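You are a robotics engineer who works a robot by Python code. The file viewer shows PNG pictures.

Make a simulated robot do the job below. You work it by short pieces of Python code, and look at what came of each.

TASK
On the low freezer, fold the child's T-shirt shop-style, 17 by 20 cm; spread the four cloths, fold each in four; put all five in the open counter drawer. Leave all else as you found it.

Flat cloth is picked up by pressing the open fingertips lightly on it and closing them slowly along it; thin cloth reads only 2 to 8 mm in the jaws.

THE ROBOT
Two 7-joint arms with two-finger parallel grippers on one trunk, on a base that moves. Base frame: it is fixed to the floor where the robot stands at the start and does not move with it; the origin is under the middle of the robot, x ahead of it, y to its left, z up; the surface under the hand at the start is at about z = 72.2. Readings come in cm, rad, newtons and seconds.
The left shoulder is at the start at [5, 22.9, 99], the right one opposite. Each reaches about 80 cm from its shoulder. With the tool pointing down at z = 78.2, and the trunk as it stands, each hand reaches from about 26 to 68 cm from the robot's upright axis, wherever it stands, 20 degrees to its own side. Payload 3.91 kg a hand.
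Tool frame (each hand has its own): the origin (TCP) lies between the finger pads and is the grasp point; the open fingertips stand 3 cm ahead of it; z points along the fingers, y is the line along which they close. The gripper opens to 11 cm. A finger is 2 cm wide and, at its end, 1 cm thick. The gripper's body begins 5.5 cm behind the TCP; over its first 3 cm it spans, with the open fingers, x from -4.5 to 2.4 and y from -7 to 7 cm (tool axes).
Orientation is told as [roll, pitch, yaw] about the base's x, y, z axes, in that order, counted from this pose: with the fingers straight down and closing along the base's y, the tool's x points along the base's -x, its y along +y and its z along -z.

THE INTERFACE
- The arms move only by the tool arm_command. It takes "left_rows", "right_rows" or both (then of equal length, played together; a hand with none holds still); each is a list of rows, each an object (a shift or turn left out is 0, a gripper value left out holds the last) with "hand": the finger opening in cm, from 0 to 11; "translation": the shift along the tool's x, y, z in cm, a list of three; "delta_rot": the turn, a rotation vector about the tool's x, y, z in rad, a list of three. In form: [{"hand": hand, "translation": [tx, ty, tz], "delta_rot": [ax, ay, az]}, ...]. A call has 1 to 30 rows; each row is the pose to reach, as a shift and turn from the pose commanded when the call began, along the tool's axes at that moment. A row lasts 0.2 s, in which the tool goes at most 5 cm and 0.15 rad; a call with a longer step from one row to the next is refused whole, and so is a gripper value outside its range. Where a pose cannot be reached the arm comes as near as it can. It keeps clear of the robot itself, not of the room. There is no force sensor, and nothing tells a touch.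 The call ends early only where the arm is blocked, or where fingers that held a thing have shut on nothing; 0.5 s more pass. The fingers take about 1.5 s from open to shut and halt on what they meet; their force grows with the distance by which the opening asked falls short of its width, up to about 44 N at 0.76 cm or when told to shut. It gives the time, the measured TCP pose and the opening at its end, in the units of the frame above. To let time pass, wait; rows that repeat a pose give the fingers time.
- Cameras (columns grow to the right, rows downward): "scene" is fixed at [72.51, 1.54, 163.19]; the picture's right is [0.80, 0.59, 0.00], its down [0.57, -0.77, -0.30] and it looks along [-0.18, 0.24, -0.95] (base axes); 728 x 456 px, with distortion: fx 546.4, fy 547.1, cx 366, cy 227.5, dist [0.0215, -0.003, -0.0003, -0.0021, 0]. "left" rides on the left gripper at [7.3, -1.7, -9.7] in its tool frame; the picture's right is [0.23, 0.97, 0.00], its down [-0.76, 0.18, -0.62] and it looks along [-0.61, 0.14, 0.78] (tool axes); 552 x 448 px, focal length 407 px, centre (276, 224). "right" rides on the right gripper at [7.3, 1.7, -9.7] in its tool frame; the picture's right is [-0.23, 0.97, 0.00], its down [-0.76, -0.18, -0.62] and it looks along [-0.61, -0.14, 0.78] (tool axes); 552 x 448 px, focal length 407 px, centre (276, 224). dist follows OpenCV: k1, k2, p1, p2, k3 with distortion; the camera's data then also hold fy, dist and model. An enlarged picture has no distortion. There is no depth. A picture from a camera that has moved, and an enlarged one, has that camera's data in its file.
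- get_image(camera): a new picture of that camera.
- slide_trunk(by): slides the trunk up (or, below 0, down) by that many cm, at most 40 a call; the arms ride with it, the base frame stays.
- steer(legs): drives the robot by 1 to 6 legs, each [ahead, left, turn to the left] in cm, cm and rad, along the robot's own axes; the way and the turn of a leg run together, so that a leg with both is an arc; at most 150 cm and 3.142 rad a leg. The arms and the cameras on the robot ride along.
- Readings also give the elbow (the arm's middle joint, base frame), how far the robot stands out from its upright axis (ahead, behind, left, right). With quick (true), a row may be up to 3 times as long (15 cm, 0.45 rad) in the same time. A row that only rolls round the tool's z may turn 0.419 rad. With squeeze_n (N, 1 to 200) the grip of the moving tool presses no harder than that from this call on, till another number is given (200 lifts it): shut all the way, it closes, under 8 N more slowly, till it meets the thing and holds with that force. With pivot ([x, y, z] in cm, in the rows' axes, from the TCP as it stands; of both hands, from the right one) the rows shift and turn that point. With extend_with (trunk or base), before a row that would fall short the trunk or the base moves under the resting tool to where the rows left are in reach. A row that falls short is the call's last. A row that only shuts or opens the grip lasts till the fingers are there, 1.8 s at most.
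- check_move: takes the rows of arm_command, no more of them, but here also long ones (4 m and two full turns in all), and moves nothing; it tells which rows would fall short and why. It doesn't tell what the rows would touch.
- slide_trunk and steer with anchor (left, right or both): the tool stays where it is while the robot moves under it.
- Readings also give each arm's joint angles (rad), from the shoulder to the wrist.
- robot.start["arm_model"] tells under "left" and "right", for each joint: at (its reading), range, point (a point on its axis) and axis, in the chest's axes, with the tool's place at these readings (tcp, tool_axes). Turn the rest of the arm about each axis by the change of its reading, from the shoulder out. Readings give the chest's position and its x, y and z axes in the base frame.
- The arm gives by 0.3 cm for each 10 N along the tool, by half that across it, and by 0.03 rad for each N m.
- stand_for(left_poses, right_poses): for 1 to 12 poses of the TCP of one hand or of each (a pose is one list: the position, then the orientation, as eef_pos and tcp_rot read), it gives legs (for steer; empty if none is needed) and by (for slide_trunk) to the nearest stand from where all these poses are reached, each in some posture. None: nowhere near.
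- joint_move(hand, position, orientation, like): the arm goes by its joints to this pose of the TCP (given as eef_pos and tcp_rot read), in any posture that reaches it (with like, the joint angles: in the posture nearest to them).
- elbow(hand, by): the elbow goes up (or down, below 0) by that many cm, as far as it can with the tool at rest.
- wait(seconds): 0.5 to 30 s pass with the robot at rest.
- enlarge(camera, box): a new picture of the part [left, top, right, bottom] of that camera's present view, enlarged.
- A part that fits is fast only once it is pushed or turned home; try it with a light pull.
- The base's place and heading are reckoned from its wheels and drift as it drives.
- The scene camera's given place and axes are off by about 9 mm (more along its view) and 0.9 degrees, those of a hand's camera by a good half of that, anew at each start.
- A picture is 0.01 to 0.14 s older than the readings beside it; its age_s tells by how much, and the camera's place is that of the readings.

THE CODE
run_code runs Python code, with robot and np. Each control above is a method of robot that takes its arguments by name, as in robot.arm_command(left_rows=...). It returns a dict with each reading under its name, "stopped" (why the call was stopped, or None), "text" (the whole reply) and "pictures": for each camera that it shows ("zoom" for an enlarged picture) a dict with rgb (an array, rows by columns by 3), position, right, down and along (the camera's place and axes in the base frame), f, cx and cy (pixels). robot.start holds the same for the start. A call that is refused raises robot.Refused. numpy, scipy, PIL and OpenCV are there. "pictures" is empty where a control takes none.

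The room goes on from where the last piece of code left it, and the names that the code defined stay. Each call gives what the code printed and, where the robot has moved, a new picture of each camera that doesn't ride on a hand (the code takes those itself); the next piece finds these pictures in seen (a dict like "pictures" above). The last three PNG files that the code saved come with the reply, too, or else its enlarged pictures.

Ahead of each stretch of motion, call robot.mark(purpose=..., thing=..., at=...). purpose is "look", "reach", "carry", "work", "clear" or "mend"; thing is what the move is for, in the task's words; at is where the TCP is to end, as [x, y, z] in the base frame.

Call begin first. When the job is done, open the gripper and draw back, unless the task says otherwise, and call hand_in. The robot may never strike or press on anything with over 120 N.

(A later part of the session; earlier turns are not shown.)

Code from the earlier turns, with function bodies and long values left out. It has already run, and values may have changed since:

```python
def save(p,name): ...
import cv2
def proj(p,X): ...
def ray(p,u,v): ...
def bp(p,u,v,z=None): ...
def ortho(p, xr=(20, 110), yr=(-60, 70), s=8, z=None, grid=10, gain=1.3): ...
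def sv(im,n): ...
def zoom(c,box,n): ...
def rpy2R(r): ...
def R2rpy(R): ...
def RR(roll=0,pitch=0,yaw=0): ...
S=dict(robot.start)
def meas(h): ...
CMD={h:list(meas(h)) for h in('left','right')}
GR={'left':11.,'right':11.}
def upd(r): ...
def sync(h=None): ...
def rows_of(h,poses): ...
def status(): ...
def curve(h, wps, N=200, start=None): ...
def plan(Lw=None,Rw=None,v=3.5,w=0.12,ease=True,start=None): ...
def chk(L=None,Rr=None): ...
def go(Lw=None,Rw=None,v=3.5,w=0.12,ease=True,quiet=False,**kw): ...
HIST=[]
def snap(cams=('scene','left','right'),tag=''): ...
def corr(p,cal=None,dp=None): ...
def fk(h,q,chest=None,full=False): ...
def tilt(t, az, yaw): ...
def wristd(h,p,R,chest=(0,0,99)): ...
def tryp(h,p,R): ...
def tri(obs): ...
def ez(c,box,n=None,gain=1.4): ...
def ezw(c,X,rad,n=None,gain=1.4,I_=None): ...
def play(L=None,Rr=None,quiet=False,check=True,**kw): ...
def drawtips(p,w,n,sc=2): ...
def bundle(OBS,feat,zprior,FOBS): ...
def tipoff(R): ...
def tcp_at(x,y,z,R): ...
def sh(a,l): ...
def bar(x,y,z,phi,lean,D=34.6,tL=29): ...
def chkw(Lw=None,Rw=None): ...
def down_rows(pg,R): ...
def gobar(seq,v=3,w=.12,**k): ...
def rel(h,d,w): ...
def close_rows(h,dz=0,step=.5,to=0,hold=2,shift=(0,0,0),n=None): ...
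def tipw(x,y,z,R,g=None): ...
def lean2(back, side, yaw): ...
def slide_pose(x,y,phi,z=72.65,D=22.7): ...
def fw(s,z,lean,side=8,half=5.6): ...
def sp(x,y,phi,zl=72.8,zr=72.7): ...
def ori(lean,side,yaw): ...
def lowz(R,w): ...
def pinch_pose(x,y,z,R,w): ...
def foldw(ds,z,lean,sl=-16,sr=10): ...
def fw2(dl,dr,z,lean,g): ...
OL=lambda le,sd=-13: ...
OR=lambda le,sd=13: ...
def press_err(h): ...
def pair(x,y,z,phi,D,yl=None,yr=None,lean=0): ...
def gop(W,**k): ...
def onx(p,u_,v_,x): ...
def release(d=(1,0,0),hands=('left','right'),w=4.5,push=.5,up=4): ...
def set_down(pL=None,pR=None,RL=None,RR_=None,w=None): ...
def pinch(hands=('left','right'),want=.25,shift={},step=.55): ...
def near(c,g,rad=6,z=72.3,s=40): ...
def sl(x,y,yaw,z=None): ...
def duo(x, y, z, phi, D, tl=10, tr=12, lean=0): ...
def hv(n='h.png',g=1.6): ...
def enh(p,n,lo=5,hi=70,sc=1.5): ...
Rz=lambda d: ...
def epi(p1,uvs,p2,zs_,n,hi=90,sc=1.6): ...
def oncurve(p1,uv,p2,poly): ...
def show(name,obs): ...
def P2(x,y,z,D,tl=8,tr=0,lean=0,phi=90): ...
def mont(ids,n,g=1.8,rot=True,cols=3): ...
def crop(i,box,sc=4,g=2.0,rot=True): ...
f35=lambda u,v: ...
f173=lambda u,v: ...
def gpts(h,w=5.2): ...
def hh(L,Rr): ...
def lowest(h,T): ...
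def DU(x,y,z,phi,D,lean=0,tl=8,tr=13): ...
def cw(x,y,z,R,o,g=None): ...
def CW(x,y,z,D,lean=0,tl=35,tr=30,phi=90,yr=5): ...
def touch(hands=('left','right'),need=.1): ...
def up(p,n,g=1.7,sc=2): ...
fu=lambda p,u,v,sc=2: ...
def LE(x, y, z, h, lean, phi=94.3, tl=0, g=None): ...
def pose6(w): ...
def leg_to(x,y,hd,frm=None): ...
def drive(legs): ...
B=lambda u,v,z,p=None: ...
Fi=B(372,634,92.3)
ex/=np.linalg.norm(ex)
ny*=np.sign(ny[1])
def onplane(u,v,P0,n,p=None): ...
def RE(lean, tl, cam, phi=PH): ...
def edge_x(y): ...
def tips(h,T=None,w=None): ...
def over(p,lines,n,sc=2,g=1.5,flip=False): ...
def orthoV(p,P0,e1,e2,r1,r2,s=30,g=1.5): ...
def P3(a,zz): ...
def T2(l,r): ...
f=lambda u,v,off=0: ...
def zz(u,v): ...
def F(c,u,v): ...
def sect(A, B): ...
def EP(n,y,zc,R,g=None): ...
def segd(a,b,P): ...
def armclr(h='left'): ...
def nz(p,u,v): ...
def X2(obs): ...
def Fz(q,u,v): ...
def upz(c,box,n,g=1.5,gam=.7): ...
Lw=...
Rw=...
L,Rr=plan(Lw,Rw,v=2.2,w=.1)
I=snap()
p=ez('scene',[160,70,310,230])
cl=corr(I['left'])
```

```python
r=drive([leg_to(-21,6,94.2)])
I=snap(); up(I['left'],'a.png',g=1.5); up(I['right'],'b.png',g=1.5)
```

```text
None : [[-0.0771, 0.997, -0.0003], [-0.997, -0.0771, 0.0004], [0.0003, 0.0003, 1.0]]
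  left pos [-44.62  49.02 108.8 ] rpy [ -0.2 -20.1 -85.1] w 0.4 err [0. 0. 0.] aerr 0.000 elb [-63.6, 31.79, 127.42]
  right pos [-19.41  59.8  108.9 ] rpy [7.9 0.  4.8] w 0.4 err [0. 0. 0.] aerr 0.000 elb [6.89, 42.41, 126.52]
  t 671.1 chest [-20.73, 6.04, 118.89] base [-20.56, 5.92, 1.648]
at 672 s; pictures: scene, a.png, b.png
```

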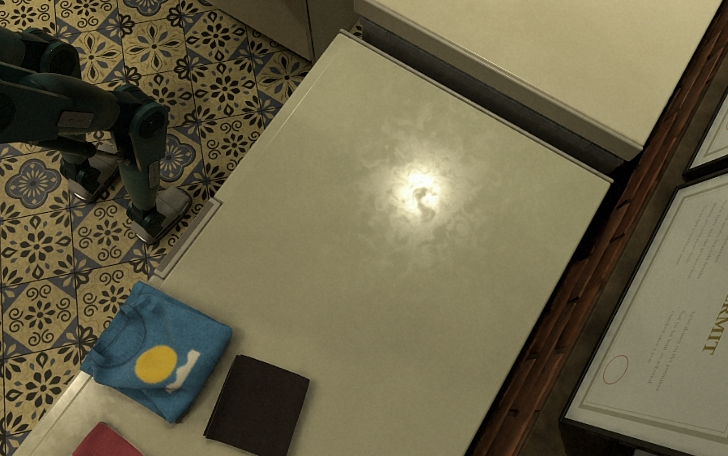

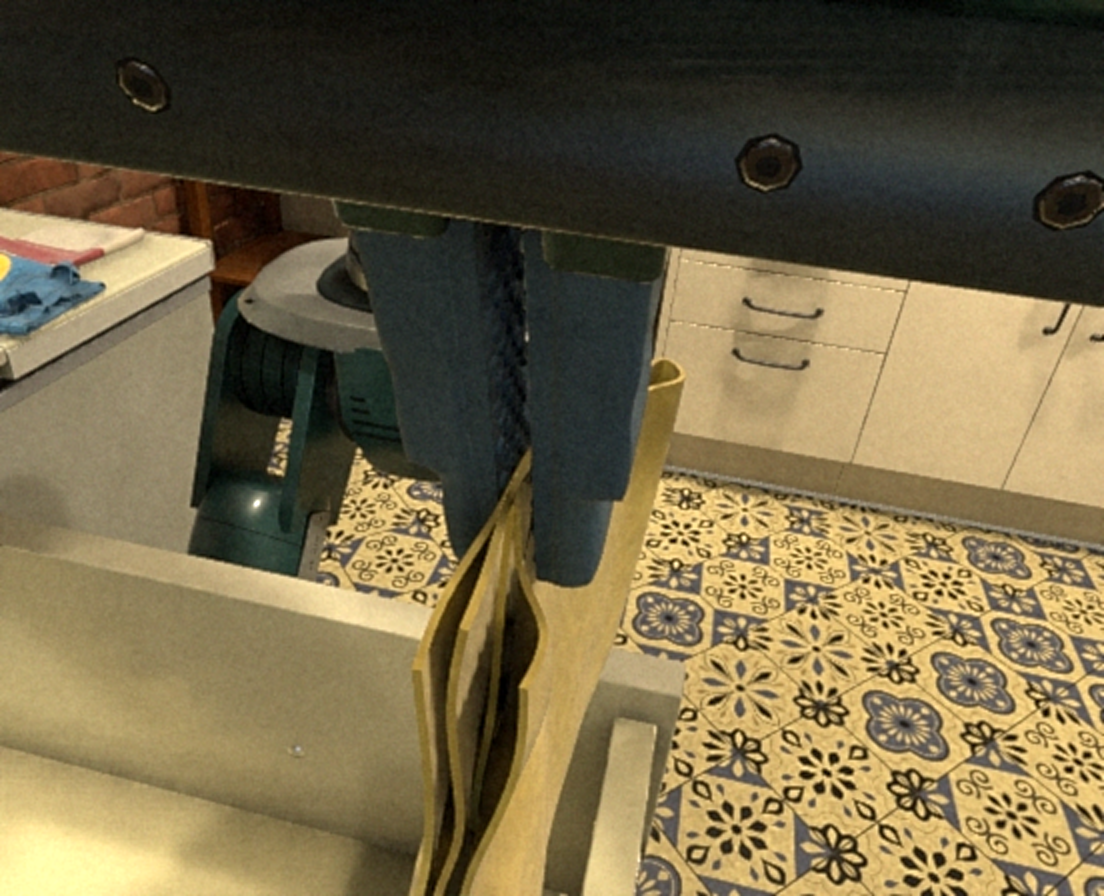

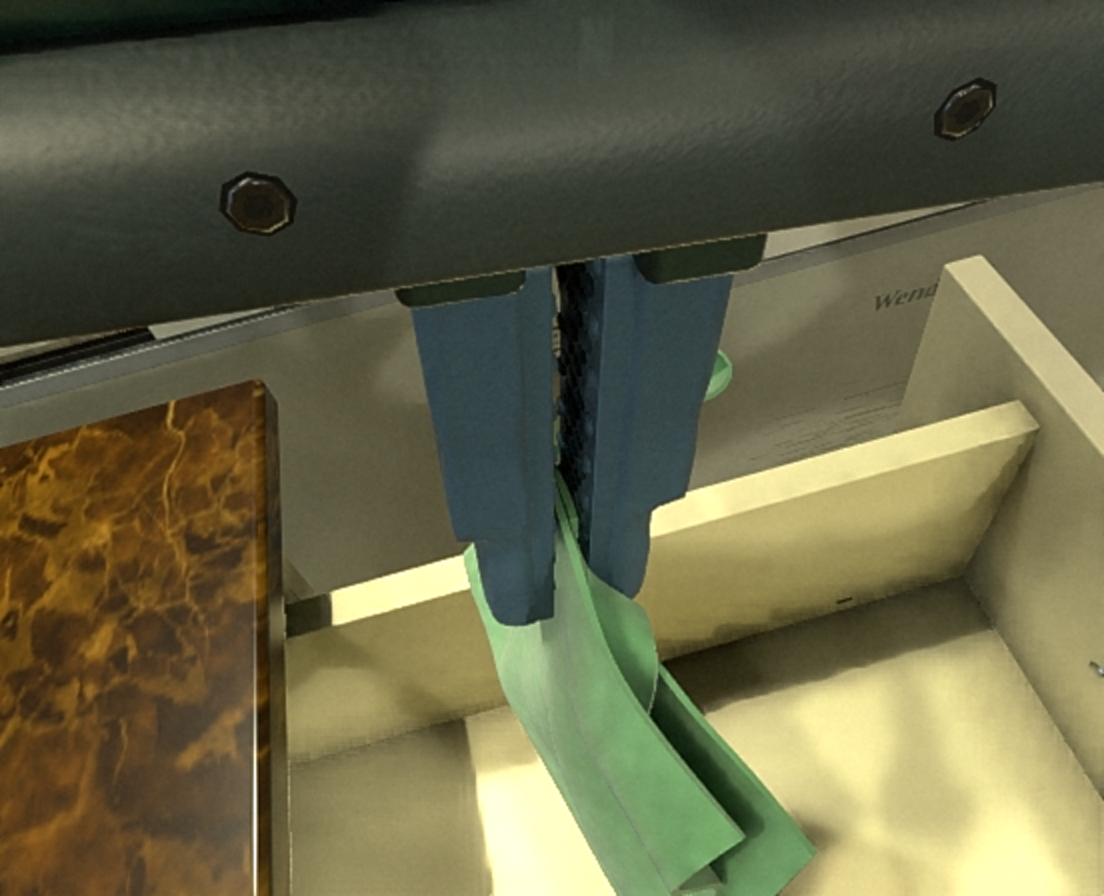

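```python
cl,cr=corr(I['left']),corr(I['right']); Lp=corr([p for p in HIST if p['cam']=='left'][-2])
print(cl['position'],cr['position'])
print('panel inner corner',tri([F(Lp,868,543),F(cr,945,265)]))
print('panel outer corner',tri([F(Lp,838,534),F(cr,980,256)]))
print('wall outer top',tri([F(Lp,885,505),F(cr,1018,402)]))
print('screw',tri([F(cl,297,750),F(cr,1097,668)]))
for zt in (91.5,91.9,92.3):
    print(zt,[np.round(bp(*F(c,u,v),zt)[:2],2).tolist() for c,u,v in((cr,945,265),(cr,1100,455),(cl,0,548),(cl,420,637),(cl,680,693))])
for zt in (77.5,78,78.5,79,79.5):
    print(zt,[np.round(bp(*F(c,u,v),zt)[:2],2).tolist() for c,u,v in((cr,965,577),(cr,1100,790),(cl,0,745),(cl,415,857),(cr,465,717),(cr,290,765))])
for zt in (89.5,90,90.5):
    print(zt,[np.round(bp(*F(c,u,v),zt)[:2],2).tolist() for c,u,v in((cr,1038,427),(cr,1018,402),(cr,332,625),(cl,615,717),(cl,657,727))])
for zt in (94,95,96):
    print(zt,[np.round(bp(*F(c,u,v),zt)[:2],2).tolist() for c,u,v in((cr,258,380),(cr,255,895))],[np.round(bp(*F(c,u,v),zt-3)[:2],2).tolist() for c,u,v in((cr,277,402),(cr,290,895))])
```

```text
[-47.71088081  59.32371422 115.27023406] [-26.54888335  59.65942259 118.48085845]
panel inner corner (array([-0.39594875, 41.54392538, 91.87993819]), [0.34, 0.34])
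panel outer corner (array([-0.31445368, 40.04096621, 91.86843495]), [0.46, 0.46])
wall outer top (array([-7.26754777, 41.20652592, 90.10052778]), [0.43, 0.43])
screw (array([ 4.75634357, -4.9830285 ,  8.46691011]), [2.38, 2.38])
91.5 [[0.04, 40.88], [-11.26, 40.1], [-19.14, 39.99], [-37.69, 38.22], [-47.91, 37.29]]
91.9 [[-0.35, 41.16], [-11.48, 40.39], [-19.62, 40.32], [-37.86, 38.58], [-47.91, 37.66]]
92.3 [[-0.75, 41.44], [-11.71, 40.68], [-20.1, 40.65], [-38.03, 38.93], [-47.91, 38.03]]
77.5 [[-8.9, 40.28], [-19.92, 39.33], [-14.93, 40.65], [-37.62, 38.92], [-11.08, 67.4], [-11.77, 76.62]]
78 [[-9.12, 40.52], [-20.0, 39.58], [-15.36, 40.9], [-37.75, 39.19], [-11.27, 67.3], [-11.95, 76.41]]
78.5 [[-9.33, 40.76], [-20.08, 39.83], [-15.8, 41.15], [-37.88, 39.46], [-11.46, 67.21], [-12.13, 76.2]]
79 [[-9.55, 40.99], [-20.16, 40.07], [-16.23, 41.39], [-38.02, 39.73], [-11.65, 67.11], [-12.31, 76.0]]
79.5 [[-9.76, 41.23], [-20.24, 40.32], [-16.66, 41.64], [-38.15, 40.0], [-11.84, 67.02], [-12.49, 75.79]]
89.5 [[-8.25, 40.19], [-6.82, 40.31], [-10.85, 70.18], [-45.7, 37.57], [-47.36, 37.45]]
90 [[-8.57, 40.52], [-7.16, 40.64], [-11.12, 70.0], [-45.74, 37.99], [-47.36, 37.87]]
90.5 [[-8.88, 40.86], [-7.5, 40.98], [-11.39, 69.82], [-45.78, 38.41], [-47.37, 38.3]]
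94 [[-0.92, 72.03], [-21.15, 70.63]] [[0.5, 72.5], [-20.68, 70.83]]
95 [[-1.97, 71.52], [-21.37, 70.18]] [[-0.48, 72.03], [-20.9, 70.43]]
96 [[-3.02, 71.02], [-21.59, 69.73]] [[-1.47, 71.56], [-21.11, 70.02]]
at 672 s; pictures: none, as the robot has not moved
```

```python
DA=94.5; e_d=np.array([np.cos(np.radians(DA)),np.sin(np.radians(DA)),0]); e_s=np.array([-e_d[1],e_d[0],0]); C0=np.array([-8.7,40.55,0])
def DW(s,d,zc): return C0+s*e_s+d*e_d+[0,0,zc]
def DP(s,d,zc,R,g=None): return tipw(*DW(s,d,zc),R,g)
def toD(X): X=np.array(X,float); return np.stack([(X-C0)@e_s,(X-C0)@e_d,X[...,2]],-1)
def boxd(P,lo,hi): return np.linalg.norm(np.maximum(np.maximum(np.array(lo)-P,P-np.array(hi)),0),axis=-1)
FLZ=77.7
def dclr(h,T):
    w=GR[h]; o=[]
    for p,R,g in T:
        w=g if g is not None else w
        G=np.vstack([gpts(h,w),[[-6,y,z_] for y in(-2,2) for z_ in(-8.5,-12.5)]]); P=toD(G@R.T+p)
        o.append([boxd(P,(-8.5,-1.8,73),(39.5,0,91.9)).min(),boxd(P,(-1.6,0,76),(0,60,90.1)).min(),boxd(P,(37,0,76),(38.7,60,90.1)).min(),boxd(P,(-8,30.4,91.5),(90,90,95.3)).min(),P[:,2].min()-FLZ])
    return np.round(o,1)
RB=lambda lean,tl=0:RE(lean,tl,'L',DA+90)
print(toD(meas('right')[0]+2.95*meas('right')[1][:,2]),toD(meas('left')[0]+2.95*meas('left')[1][:,2]),toD([[-45.74,37.99,90],[-47.91,37.66,91.9]]))
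Rw=[DP(8.3,22.5,100,RB(13)),DP(8.1,26,94.5,RB(18)),DP(8.1,27.3,90.3,RB(20))]
_,Rr=plan(None,Rw,v=2.2); print(len(Rr),dclr('right',Rr).min(0),hh(None,Rr).min(),chk(None,Rr))
R0=I['right']
play(None,Rr)
I=snap(); up(I['right'],'b.png',g=1.3); up(I['left'],'a.png',g=1.5)
```

```text
[  9.16886283  20.43675863 105.97804535] [ 35.14621152  10.24778841 106.0298759 ] [[37.12667333  0.35401653 90.        ]
 [39.31587544  0.19529005 91.9       ]]
9 [18.1  6.8 22.3  2.1 12.2] 9.8 every row is in reach
Traceback (most recent call last):
  File "code14", line 24, in play
    if not quiet: status()
                  ~~~~~~^^
  File "code4", line 26, in status
    p,R=meas(h)
        ~~~~^^^
  File "code4", line 9, in meas
    def meas(h): return np.array(S[h+'_eef_pos'],float), rpy2R(S[h+'_tcp_rot'])
                                                         ~~~~~^^^^^^^^^^^^^^^^^
  File "code4", line 5, in rpy2R
    def rpy2R(r): return Rot.from_euler('xyz',r).as_matrix()@R0
                         ~~~~~~~~~~~~~~~~~~~~~~~~~~~~~~~~~~~^~~
ValueError: matmul: Input operand 1 does not have enough dimensions (has 0, gufunc core with signature (n?,k),(k,m?)->(n?,m?) requires 1)
at 675 s; pictures: scene
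```

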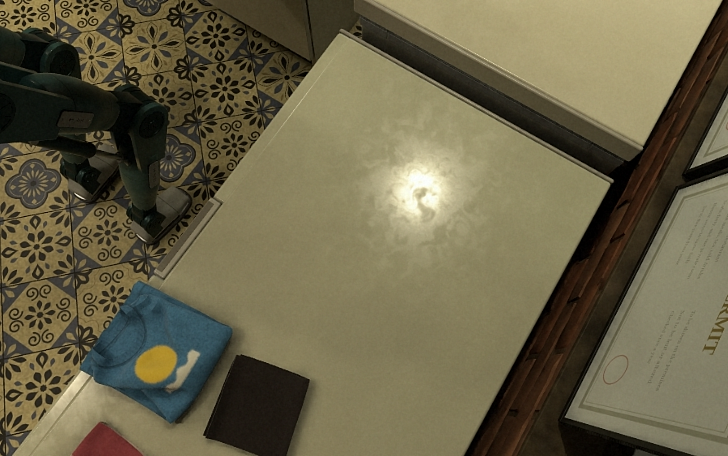

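```python
Rprev=R0; R0=np.diag([-1.,1.,-1.])
status()
I=snap(); up(I['right'],'b.png',g=1.3); up(I['left'],'a.png',g=1.5)
```

```text
  left pos [-44.69  48.99 108.8 ] rpy [ -0.2 -20.1 -85.1] w 0.4 err [-0.07 -0.03  0.  ] aerr 0.000 elb [-63.6, 31.69, 127.41]
  right pos [-18.9   66.1   93.06] rpy [20.   0.1  4.5] w 0.4 err [-0.06 -0.02 -0.01] aerr 0.002 elb [5.91, 43.49, 118.4]
  t 675.0 chest [-20.76, 6.0, 118.89] base [-20.56, 5.91, 1.648]
at 676 s; pictures: b.png, a.png
```

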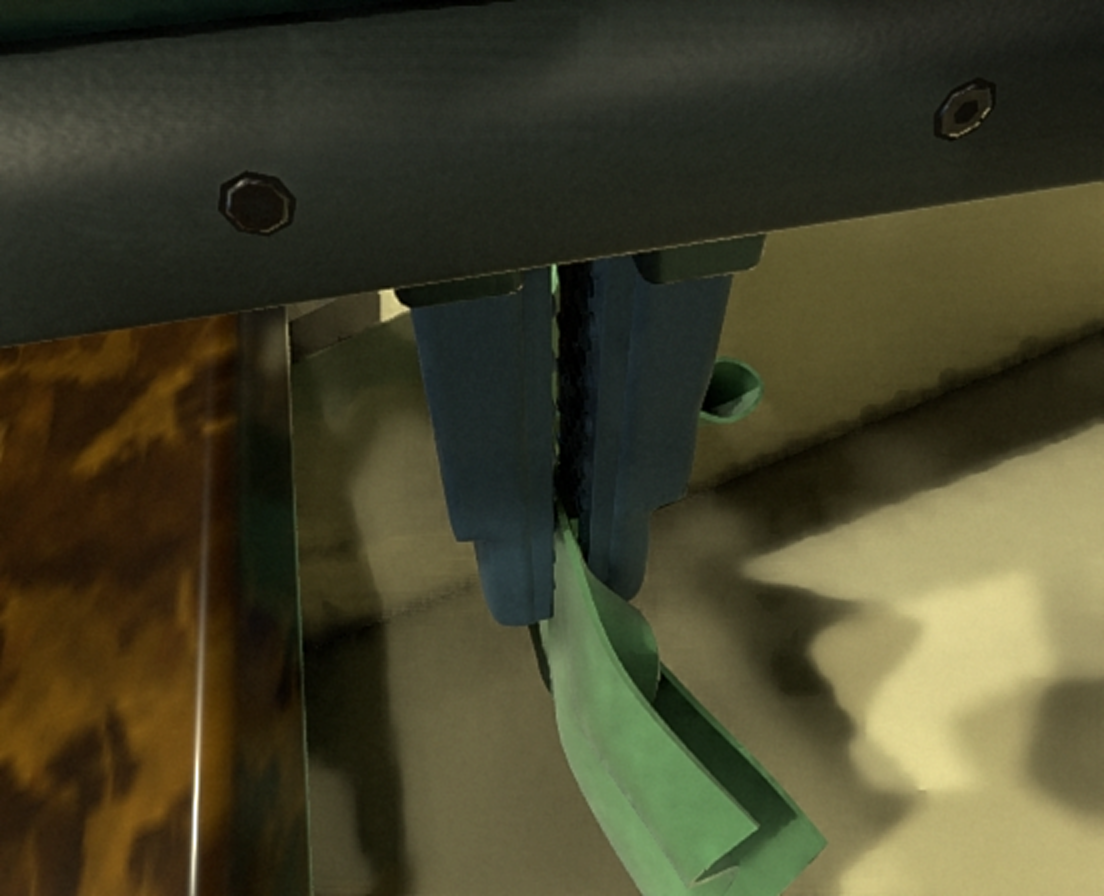

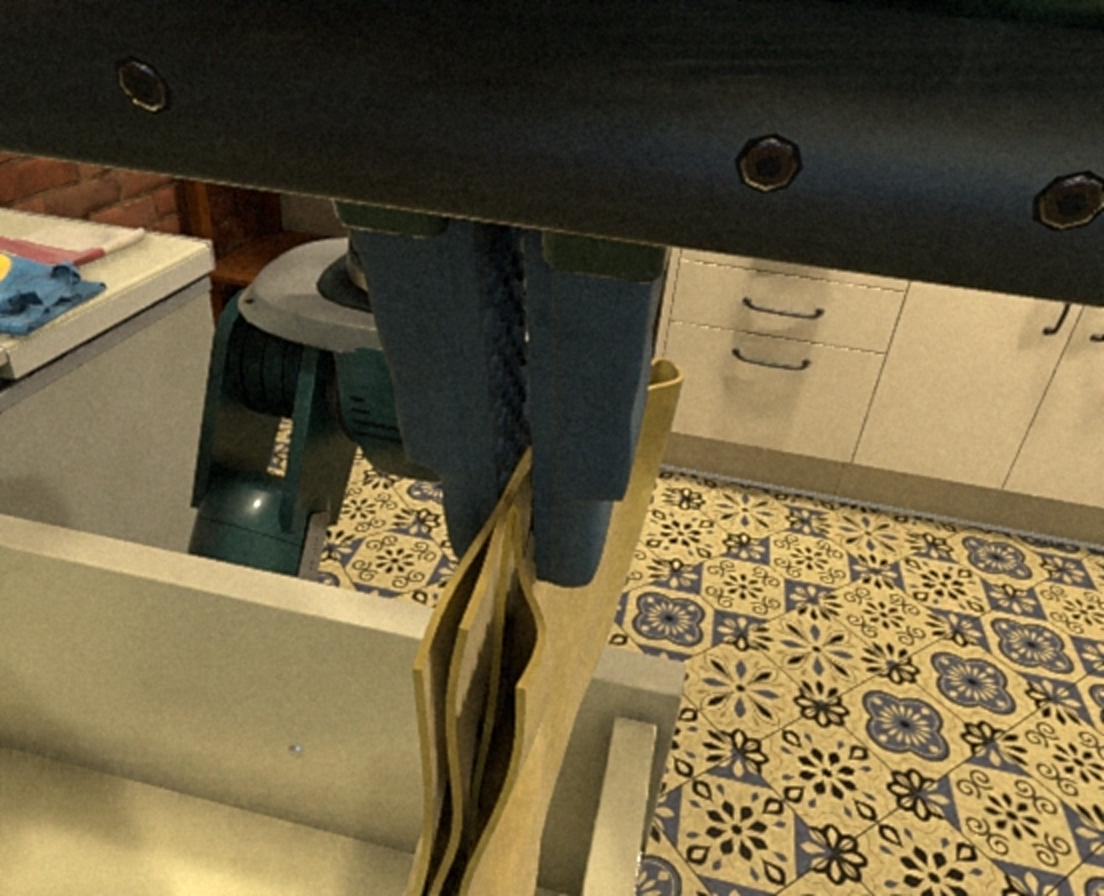

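```python
def X2g(obs,ax):
    # lines running across 'ax' : intersect in the (ax,z) section
    A=np.zeros((2,2));b=np.zeros(2);Ls=[]
    for q,u,v in obs:
        d=ray(q,u,v); c=np.array([(q['position']-C0)@ax,q['position'][2]]); d=np.array([d@ax,d[2]]); d/=np.linalg.norm(d)
        M=np.eye(2)-np.outer(d,d); A+=M; b+=M@c; Ls.append((c,d))
    X=np.linalg.solve(A,b); return np.round(X,2),[round(float(d[0]*(X-c)[1]-d[1]*(X-c)[0]),2) for c,d in Ls]
c1,c2=corr(Rprev),corr(I['right'])
print('floor/right wall',X2g([F(c1,965,577),F(c1,660,660),F(c1,465,717),F(c1,290,765),F(c2,1100,330),F(c2,715,487),F(c2,385,622)],e_s))
print('rim inner',X2g([F(c1,1038,427),F(c1,332,625),F(c1,660,533),F(c2,382,322),F(c2,295,361)],e_s))
print('rim outer',X2g([F(c1,1018,402),F(c1,330,593),F(c1,690,493),F(c2,290,319),F(c2,325,305)],e_s))
print('counter highlight',X2g([F(c1,255,700),F(c1,255,890),F(c2,203,600),F(c2,193,890)],e_d))
print('counter lower edge',X2g([F(c1,283,600),F(c1,290,890),F(c2,292,400),F(c2,312,890)],e_d))
pb=upz('right',[150,0,400,230],'b.png',1.6)
```

```text
floor/right wall (array([ 0.26, 77.61]), [-0.01, 0.08, -0.05, -0.02, 0.11, 0.0, -0.11])
rim inner (array([ 0.12, 90.22]), [0.11, -0.1, -0.0, -0.0, 0.0])
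rim outer (array([-1.19, 90.4 ]), [0.08, -0.08, 0.0, 0.02, -0.02])
counter highlight (array([30.18, 95.81]), [0.01, -0.01, 0.0, -0.0])
counter lower edge (array([29.74, 94.52]), [0.01, -0.01, 0.03, -0.03])
at 676 s; pictures: b.png
```

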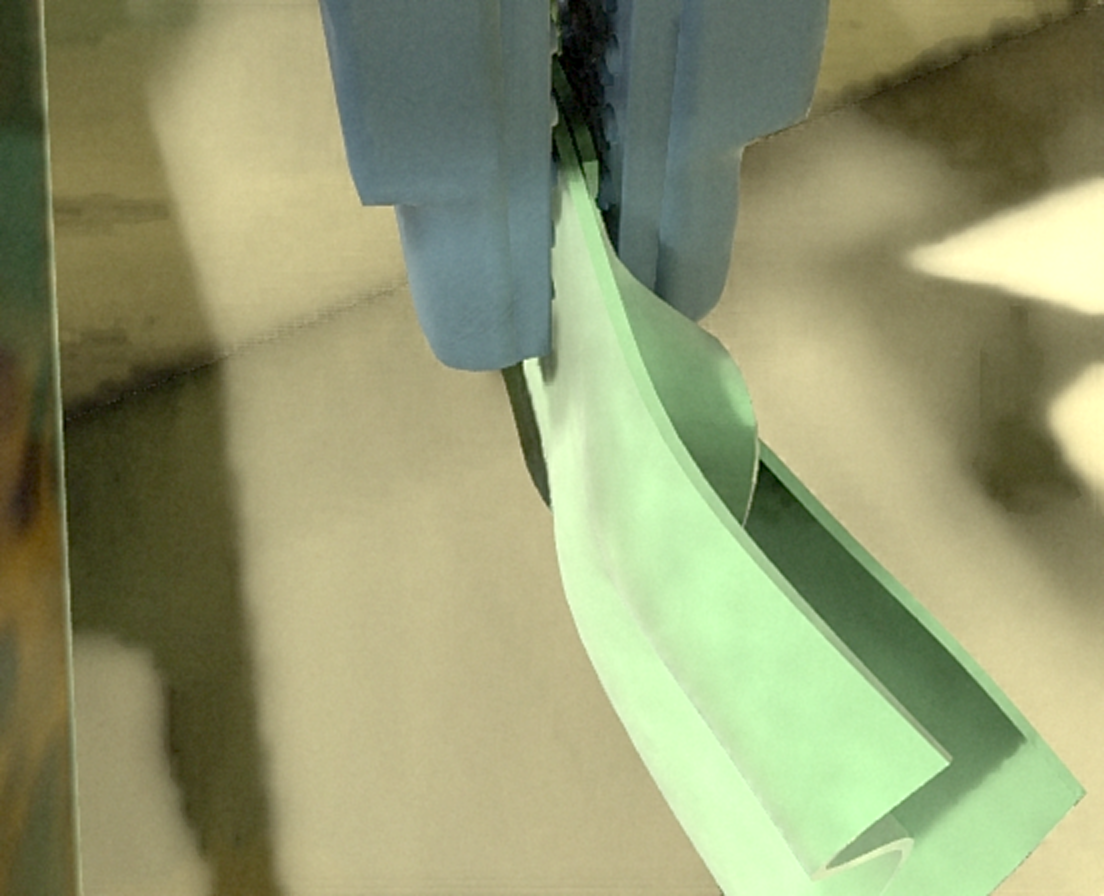

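```python
FLZ=77.6
def dclr(h,T):
    w=GR[h]; o=[]
    for p,R,g in T:
        w=g if g is not None else w
        G=np.vstack([gpts(h,w),[[-6,y,z_] for y in(-2,2) for z_ in(-8.5,-12.5)],[[x,s_*(w/2+2.0),z_] for x in(-1,1) for s_ in(-1,1) for z_ in(1,-1,-3,-5)]]); P=toD(G@R.T+p)
        o.append([boxd(P,(-8.5,-1.8,73),(39.5,0,91.9)).min(),boxd(P,(-1.4,0,76),(0.2,60,90.3)).min(),boxd(P,(37,0,76),(38.7,60,90.3)).min(),boxd(P,(-8,29.7,92),(90,90,96.1)).min(),P[:,2].min()-FLZ])
    return np.round(o,1)
for zc in(79.5,80.5,81.5): print(np.round(toD(bp(*Fz(corr(pb),505,365),zc)),1),np.round(toD(bp(*Fz(corr(pb),550,505),zc)),1),np.round(toD(bp(*F(c2,640,893),zc)),1))
Rw=[DP(8.1,26.9,FLZ+10,RB(24)),DP(8.1,25.6,FLZ+8.3,RB(28)),DP(8.1,23.8,FLZ+6.6,RB(31)),DP(8.1,21.4,FLZ+4.0,RB(32)),DP(8.1,19.9,FLZ+2.2,RB(31))]
_,Rr=plan(None,Rw,v=1.1); print(len(Rr)); print(dclr('right',Rr)); print(chk(None,Rr))
```

```text
[ 3.5 30.9 79.5] [ 6.  30.7 79.5] [11.7 29.7 79.5]
[ 4.  30.6 80.5] [ 6.4 30.5 80.5] [11.9 29.5 80.5]
[ 4.5 30.4 81.5] [ 6.8 30.2 81.5] [12.  29.3 81.5]
14
[[17.9  6.1 22.   1.2 11.9]
 [17.1  5.1 21.5  1.5 10.9]
 [16.2  4.3 21.   2.1  9.8]
 [15.2  3.7 20.6  1.6  8.9]
 [13.9  3.4 20.3  1.6  8.1]
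 [12.8  3.4 20.1  2.4  7.3]
 [11.7  3.4 19.9  3.4  6.6]
 [10.8  3.2 19.7  4.4  5.9]
 [10.   2.6 19.6  5.2  5.1]
 [ 9.2  2.1 19.5  6.   4.3]
 [ 8.1  1.9 19.4  6.7  3.5]
 [ 7.1  1.9 19.4  7.4  2.7]
 [ 6.3  1.9 19.4  8.   1.9]
 [ 6.1  1.9 19.4  8.3  1.6]]
every row is in reach
at 676 s; pictures: scene
```

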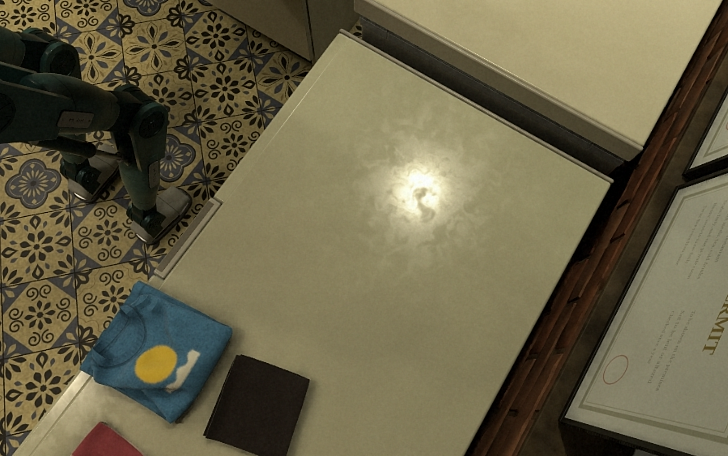

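```python
Rw=[DP(8.2,26.5,FLZ+10,RB(28)),DP(8.2,25.3,FLZ+8.3,RB(31)),DP(8.2,23.7,FLZ+6.6,RB(32)),DP(8.2,21.6,FLZ+4.0,RB(32)),DP(8.2,20.2,FLZ+2.0,RB(32))]
_,Rr=plan(None,Rw,v=1.1); print(len(Rr),dclr('right',Rr).min(0))
play(None,Rr)
I=snap(); up(I['right'],'b.png',g=1.3)
```

```text
14 [ 5.9  2.  19.3  1.3  1.4]
  left pos [-44.69  48.99 108.8 ] rpy [ -0.2 -20.1 -85.1] w 0.4 err [-0.07 -0.03  0.  ] aerr 0.000 elb [-63.6, 31.69, 127.41]
  right pos [-18.35  58.48  82.12] rpy [32.   0.   4.5] w 0.4 err [-0.01 -0.01  0.02] aerr 0.001 elb [8.01, 42.59, 112.99]
  t 679.0 chest [-20.76, 6.0, 118.93] base [-20.56, 5.91, 1.648]
at 679 s; pictures: scene, b.png
```

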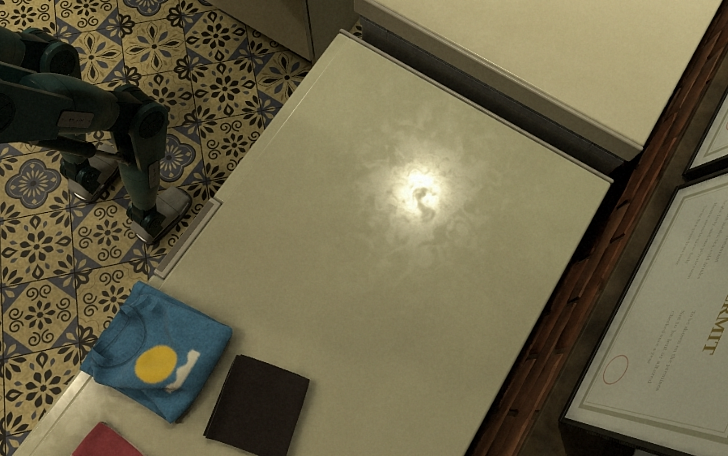

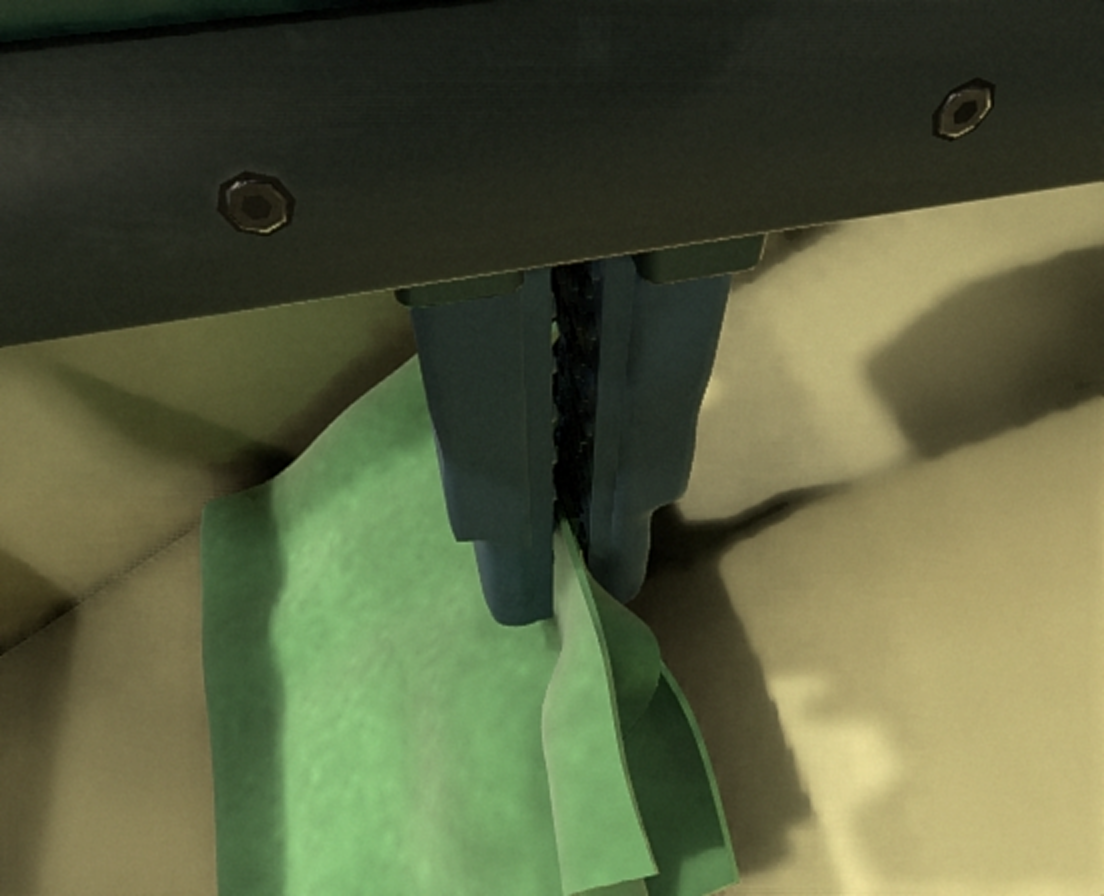

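```python
def rel_rows(h,dirv,lean,w=3.4,push=.9,drop=.6,up_=5.5):
    p,R=CMD[h]; dirv=np.array(dirv,float); c,s=np.cos(np.radians(lean)),np.sin(np.radians(lean)); Z=np.array([0,0,1.])
    p=p-drop*Z+.25*dirv; T=[(p,R,None)]
    for ww,k,zz in((1.4,0,0),(2.4,.3,0),(w,.7,.1),(w,1.2,.4),(w,1.6,1.6),(w,1.8,3.4),(w,1.8,up_)):
        T.append((p+dirv*((ww-.4)/2*c+push*k)+Z*((ww-.4)/2*s+zz),R,ww))
    return T
robot.mark(purpose='clear',thing='green cloth',at=list(np.round(DW(8.2,17,88),1)))
T=rel_rows('right',-e_d,32); print(dclr('right',T))
if dclr('right',T).min()>.5:
    play(None,T)
    I=snap(); up(I['right'],'b.png',g=1.3)
```

```text
[[ 5.5  2.  19.3  8.6  0.8]
 [ 5.2  2.  19.3  8.9  0.7]
 [ 4.6  2.  19.3  9.5  0.7]
 [ 4.1  2.  19.3 10.3  0.8]
 [ 4.   2.  19.3 10.7  1.1]
 [ 4.2  2.  19.3 11.   2.3]
 [ 4.   2.5 19.5 11.2  4.1]
 [ 4.1  3.5 19.8 11.   6.2]]
  left pos [-44.69  48.99 108.79] rpy [ -0.2 -20.1 -85.1] w 0.4 err [-0.07 -0.03 -0.01] aerr 0.000 elb [-63.59, 31.7, 127.32]
  right pos [-18.14  55.31  87.82] rpy [32.1  0.   4.5] w 3.44 err [-0.05 -0.04  0.02] aerr 0.002 elb [9.93, 42.62, 116.4]
  t 681.1 chest [-20.76, 6.01, 118.84] base [-20.56, 5.91, 1.648]
at 681 s; pictures: scene, b.png
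```

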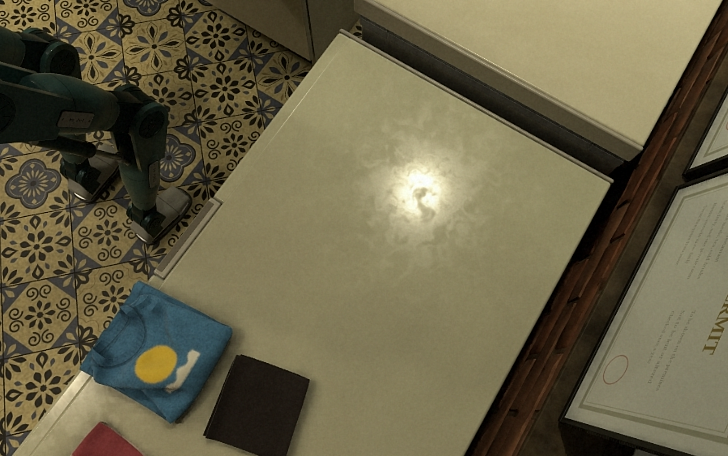

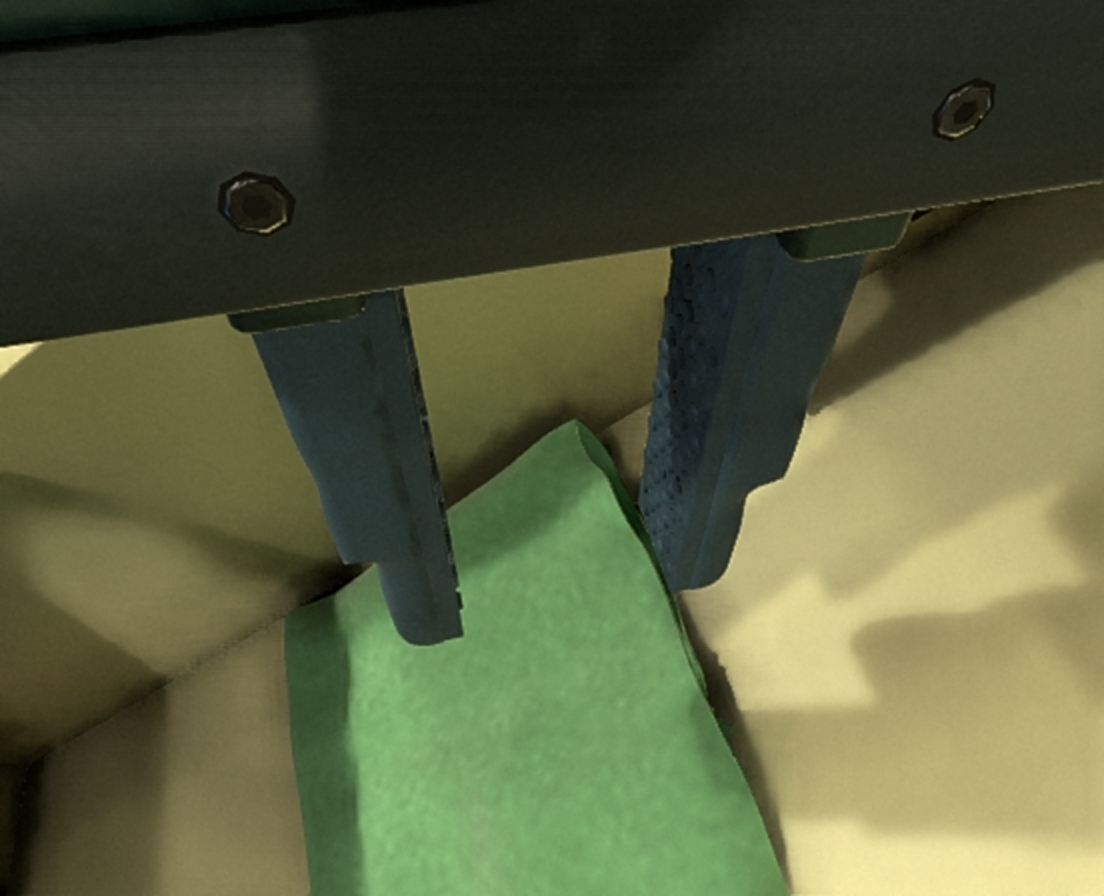

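```python
cr=corr(I['right'])
print('green',[np.round(toD(bp(*F(cr,u,v),FLZ+h_))[:2],1).tolist() for u,v,h_ in((287,618,.6),(310,890,.6),(575,421,1.5),(790,890,.5))],'back wall',np.round(toD(bp(*F(cr,22,768),FLZ)),1))
RY=lambda lean:RE(lean,20,'L',DA)
pl=meas('left')[0]+2.95*meas('left')[1][:,2]
Lw=[DP(34,10,106,RY(1)),DP(27,9.3,104.5,RY(8)),DP(16,8.6,100.5,RY(18)),DP(8.6,8.3,93,RY(27)),DP(7.2,8.2,FLZ+11.2,RY(30))]
Rw=[DP(7.5,19,97,RB(14)),DP(1,16,105,RE(3,0,'L',DA+40)),DP(-5,12,108,RE(0,0,'L',DA-20)),DP(-7,9,108,RE(0,0,'L',DA-75)),DP(-7,8,108,RE(0,0,'L',DA-88))]
L,Rr=plan(Lw,Rw,v=3.2,w=.14); print(len(L),hh(L,Rr).min(),dclr('left',L).min(0),dclr('right',Rr).min(0),chk(L,Rr))
```

```text
green [[0.6, 30.5], [9.4, 30.0], [0.3, 18.0], [13.2, 17.2]] back wall [ 0.  46.  77.6]
28 9.6 [ 7.   5.8 15.4  7.2 10.3] [ 5.2  3.5 20.2  7.9  7.4] every row is in reach
at 681 s; pictures: scene
```

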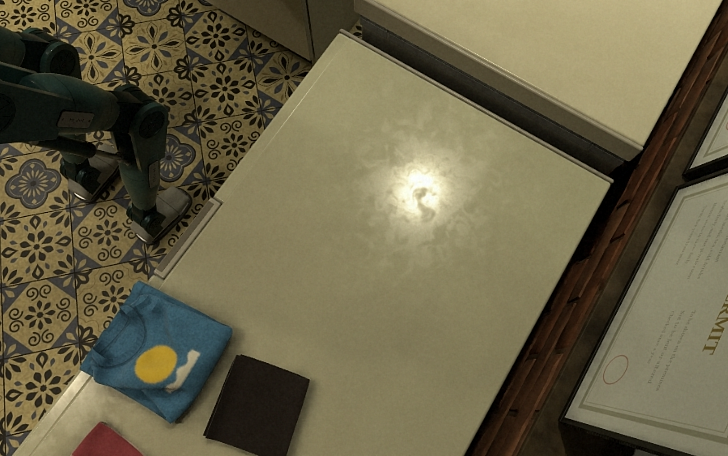

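```python
robot.mark(purpose='carry',thing='folded yellow cloth into the drawer',at=list(np.round(DW(13,9.6,81),1)))
Lw=[DP(34,10,106,RY(1)),DP(27,9.6,104.5,RY(8)),DP(16,9.1,100.5,RY(18)),DP(8.8,8.8,93,RY(27)),DP(7.4,8.8,FLZ+11.2,RY(30))]
L,Rr=plan(Lw,Rw,v=3.2,w=.14)
play(L,Rr)
I=snap(); up(I['left'],'a.png',g=1.5); up(I['right'],'b.png',g=1.3)
```

```text
left pos [-18.27  49.63  91.17] rpy [ 31.7 -17.1 -96. ] w 0.4 err [-0.04 -0.01 -0.03] aerr 0.004 elb [-51.71, 38.99, 114.39]
  right pos [ -2.44  49.04 110.96] rpy [  -0.1    0.  -173.5] w 3.44 err [-0.09 -0.03  0.01] aerr 0.002 elb [22.9, 32.89, 129.09]
  t 687.1 chest [-20.76, 6.01, 118.86] base [-20.56, 5.91, 1.648]
at 687 s; pictures: scene, a.png, b.png
```

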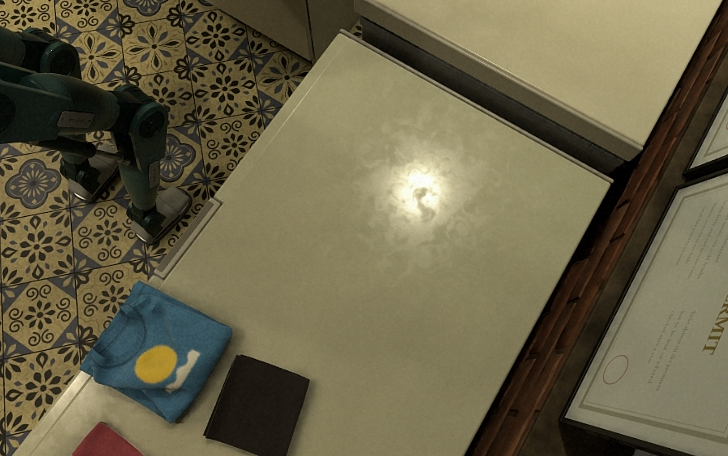

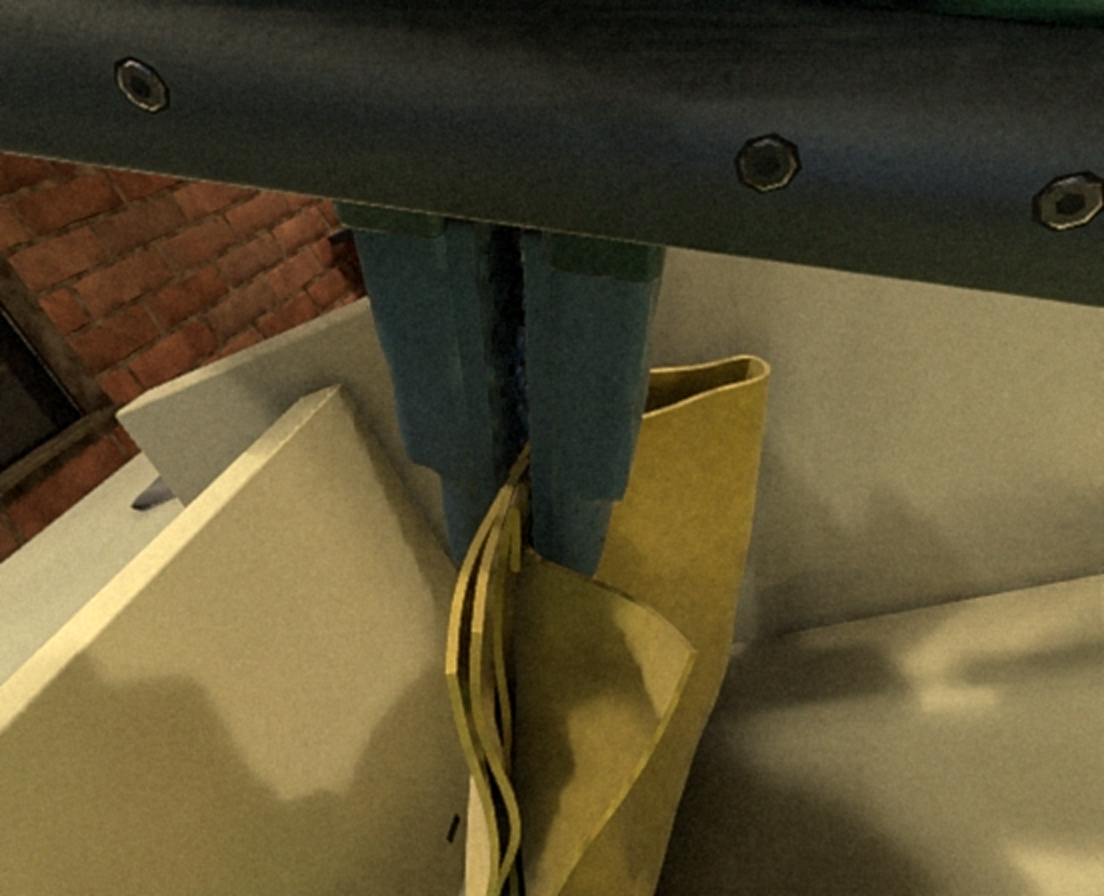

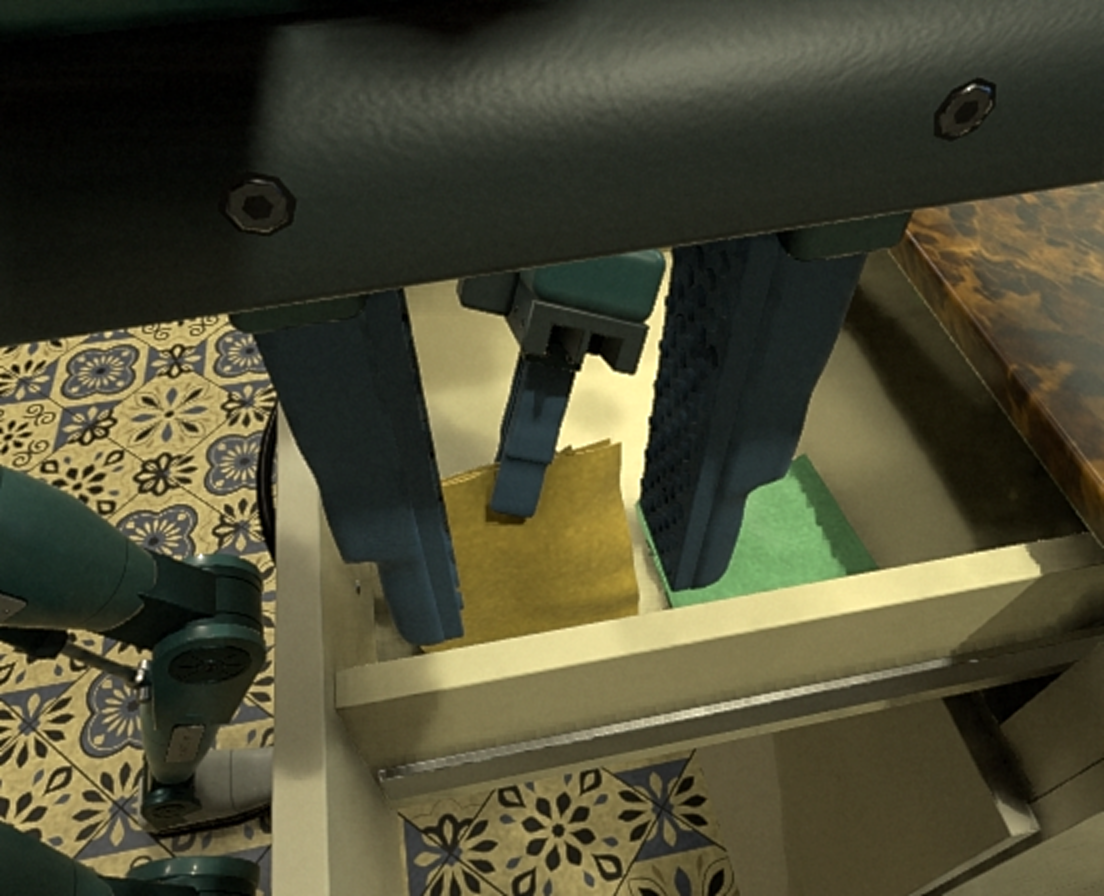

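```python
cl,cr=corr(I['left']),corr(I['right'])
for zc in(78.5,79.5,81,84): print(zc,[np.round(toD(bp(*F(c,u,v),zc))[:2],1).tolist() for c,u,v in((cl,730,670),(cl,655,893),(cl,467,893),(cr,637,612),(cr,420,650))])
print(np.round(toD(tri([F(cl,450,672),F(cr,620,445)])[0]),1),np.round(toD(tri([F(cl,478,630),F(cr,608,441)])[0]),1))
print('floor/front (left cam)',[np.round(toD(bp(*F(cl,u,v),FLZ))[:2],1).tolist() for u,v in((1100,575),(790,633))],'rim',[np.round(toD(bp(*F(cl,u,v),90.25))[:2],1).tolist() for u,v in((338,385),(0,730))])
print('green',[np.round(toD(bp(*F(cr,u,v),FLZ+.5))[:2],1).tolist() for u,v in((805,455),(878,568),(637,503),(672,605))])
pb=upz('right',[200,110,370,250],'b.png',1.3)
```

```text
78.5 [[7.4, 2.3], [5.7, 9.1], [0.3, 8.7], [6.0, 15.5], [6.1, 3.2]]
79.5 [[7.7, 3.3], [6.2, 9.7], [1.1, 9.4], [5.5, 15.3], [5.6, 3.3]]
81 [[8.3, 4.9], [6.9, 10.7], [2.3, 10.4], [4.8, 14.9], [4.9, 3.4]]
84 [[9.5, 8.1], [8.3, 12.7], [4.6, 12.4], [3.4, 14.3], [3.4, 3.6]]
[ 8.7 14.3 90.6] [ 9.  13.8 90.7]
floor/front (left cam) [[17.6, 0.2], [9.0, 0.2]] rim [[-1.1, -0.3], [-1.4, 13.0]]
green [[15.1, 29.4], [6.2, 30.4], [13.5, 17.5], [6.2, 17.7]]
at 687 s; pictures: b.png
```

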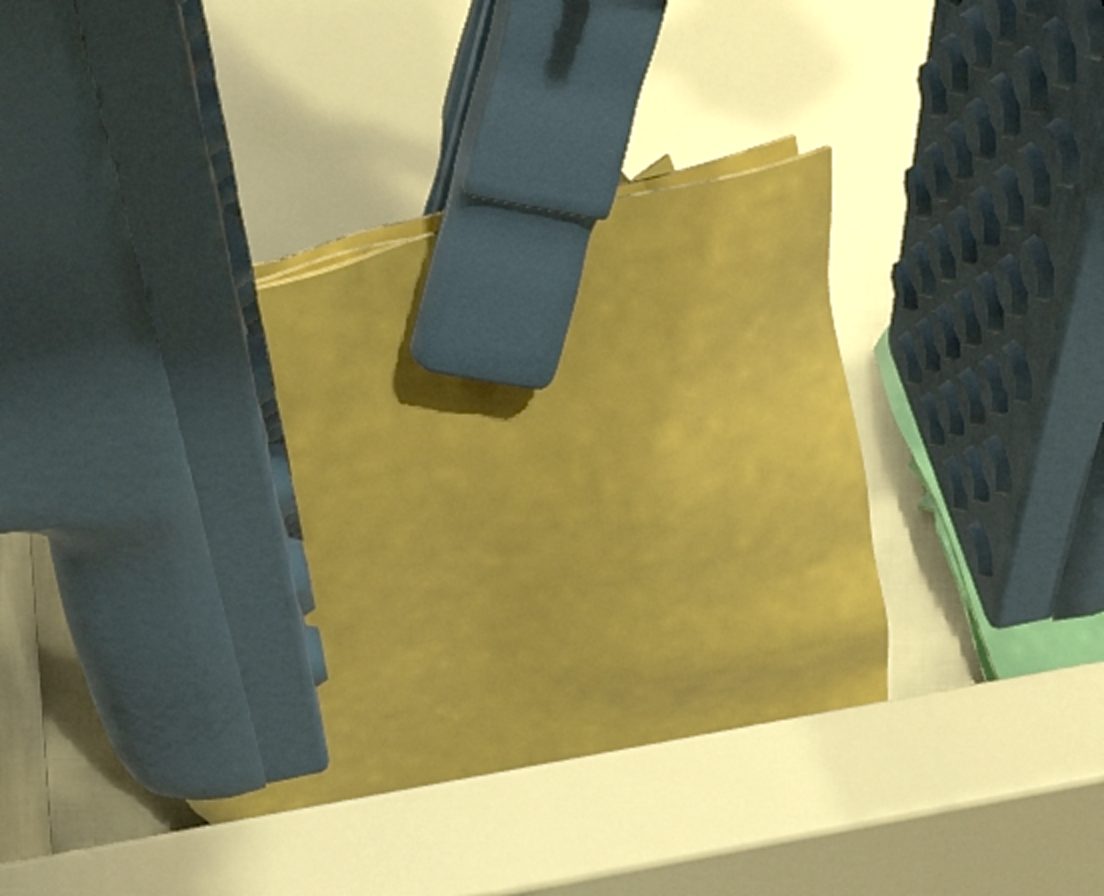

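```python
Lw=[DP(6.4,8.6,FLZ+9.6,RY(32)),DP(7.3,8.5,FLZ+7.8,RY(36)),DP(8.9,8.5,FLZ+5.7,RY(40)),DP(10.5,8.5,FLZ+3.7,RY(42)),DP(11.6,8.5,FLZ+2.2,RY(42))]
L,_=plan(Lw,None,v=1.1); print(len(L),dclr('left',L).min(0),hh(L,None).min())
p,R,_=L[-1]; print('cam',np.round(toD(p+R@np.array([7.3,-1.7,-9.7])),1),'wrist',np.round(toD(p-19*R[:,2]),1),'elbow',np.round(toD(S['left_elbow']),1))
play(L,None)
I=snap(); up(I['left'],'a.png',g=1.5); pb=upz('right',[170,110,400,260],'b.png',1.3)
```

```text
12 [6.8 5.1 7.1 6.7 1.1] 14.1
cam [19.1 19.7 85.6] wrist [25.4 16.  95.1] elbow [ 43.    1.8 114.4]
  left pos [-22.97  49.02  81.87] rpy [ 43.8 -14.6 -99.2] w 0.4 err [-0.11  0.05  0.01] aerr 0.002 elb [-55.5, 35.39, 106.6]
  right pos [ -2.43  49.06 110.96] rpy [   0.     0.  -173.4] w 3.44 err [-0.08 -0.01  0.01] aerr 0.002 elb [22.89, 33.0, 129.09]
  t 690.1 chest [-20.77, 5.99, 118.82] base [-20.56, 5.91, 1.648]
at 690 s; pictures: scene, a.png, b.png
```

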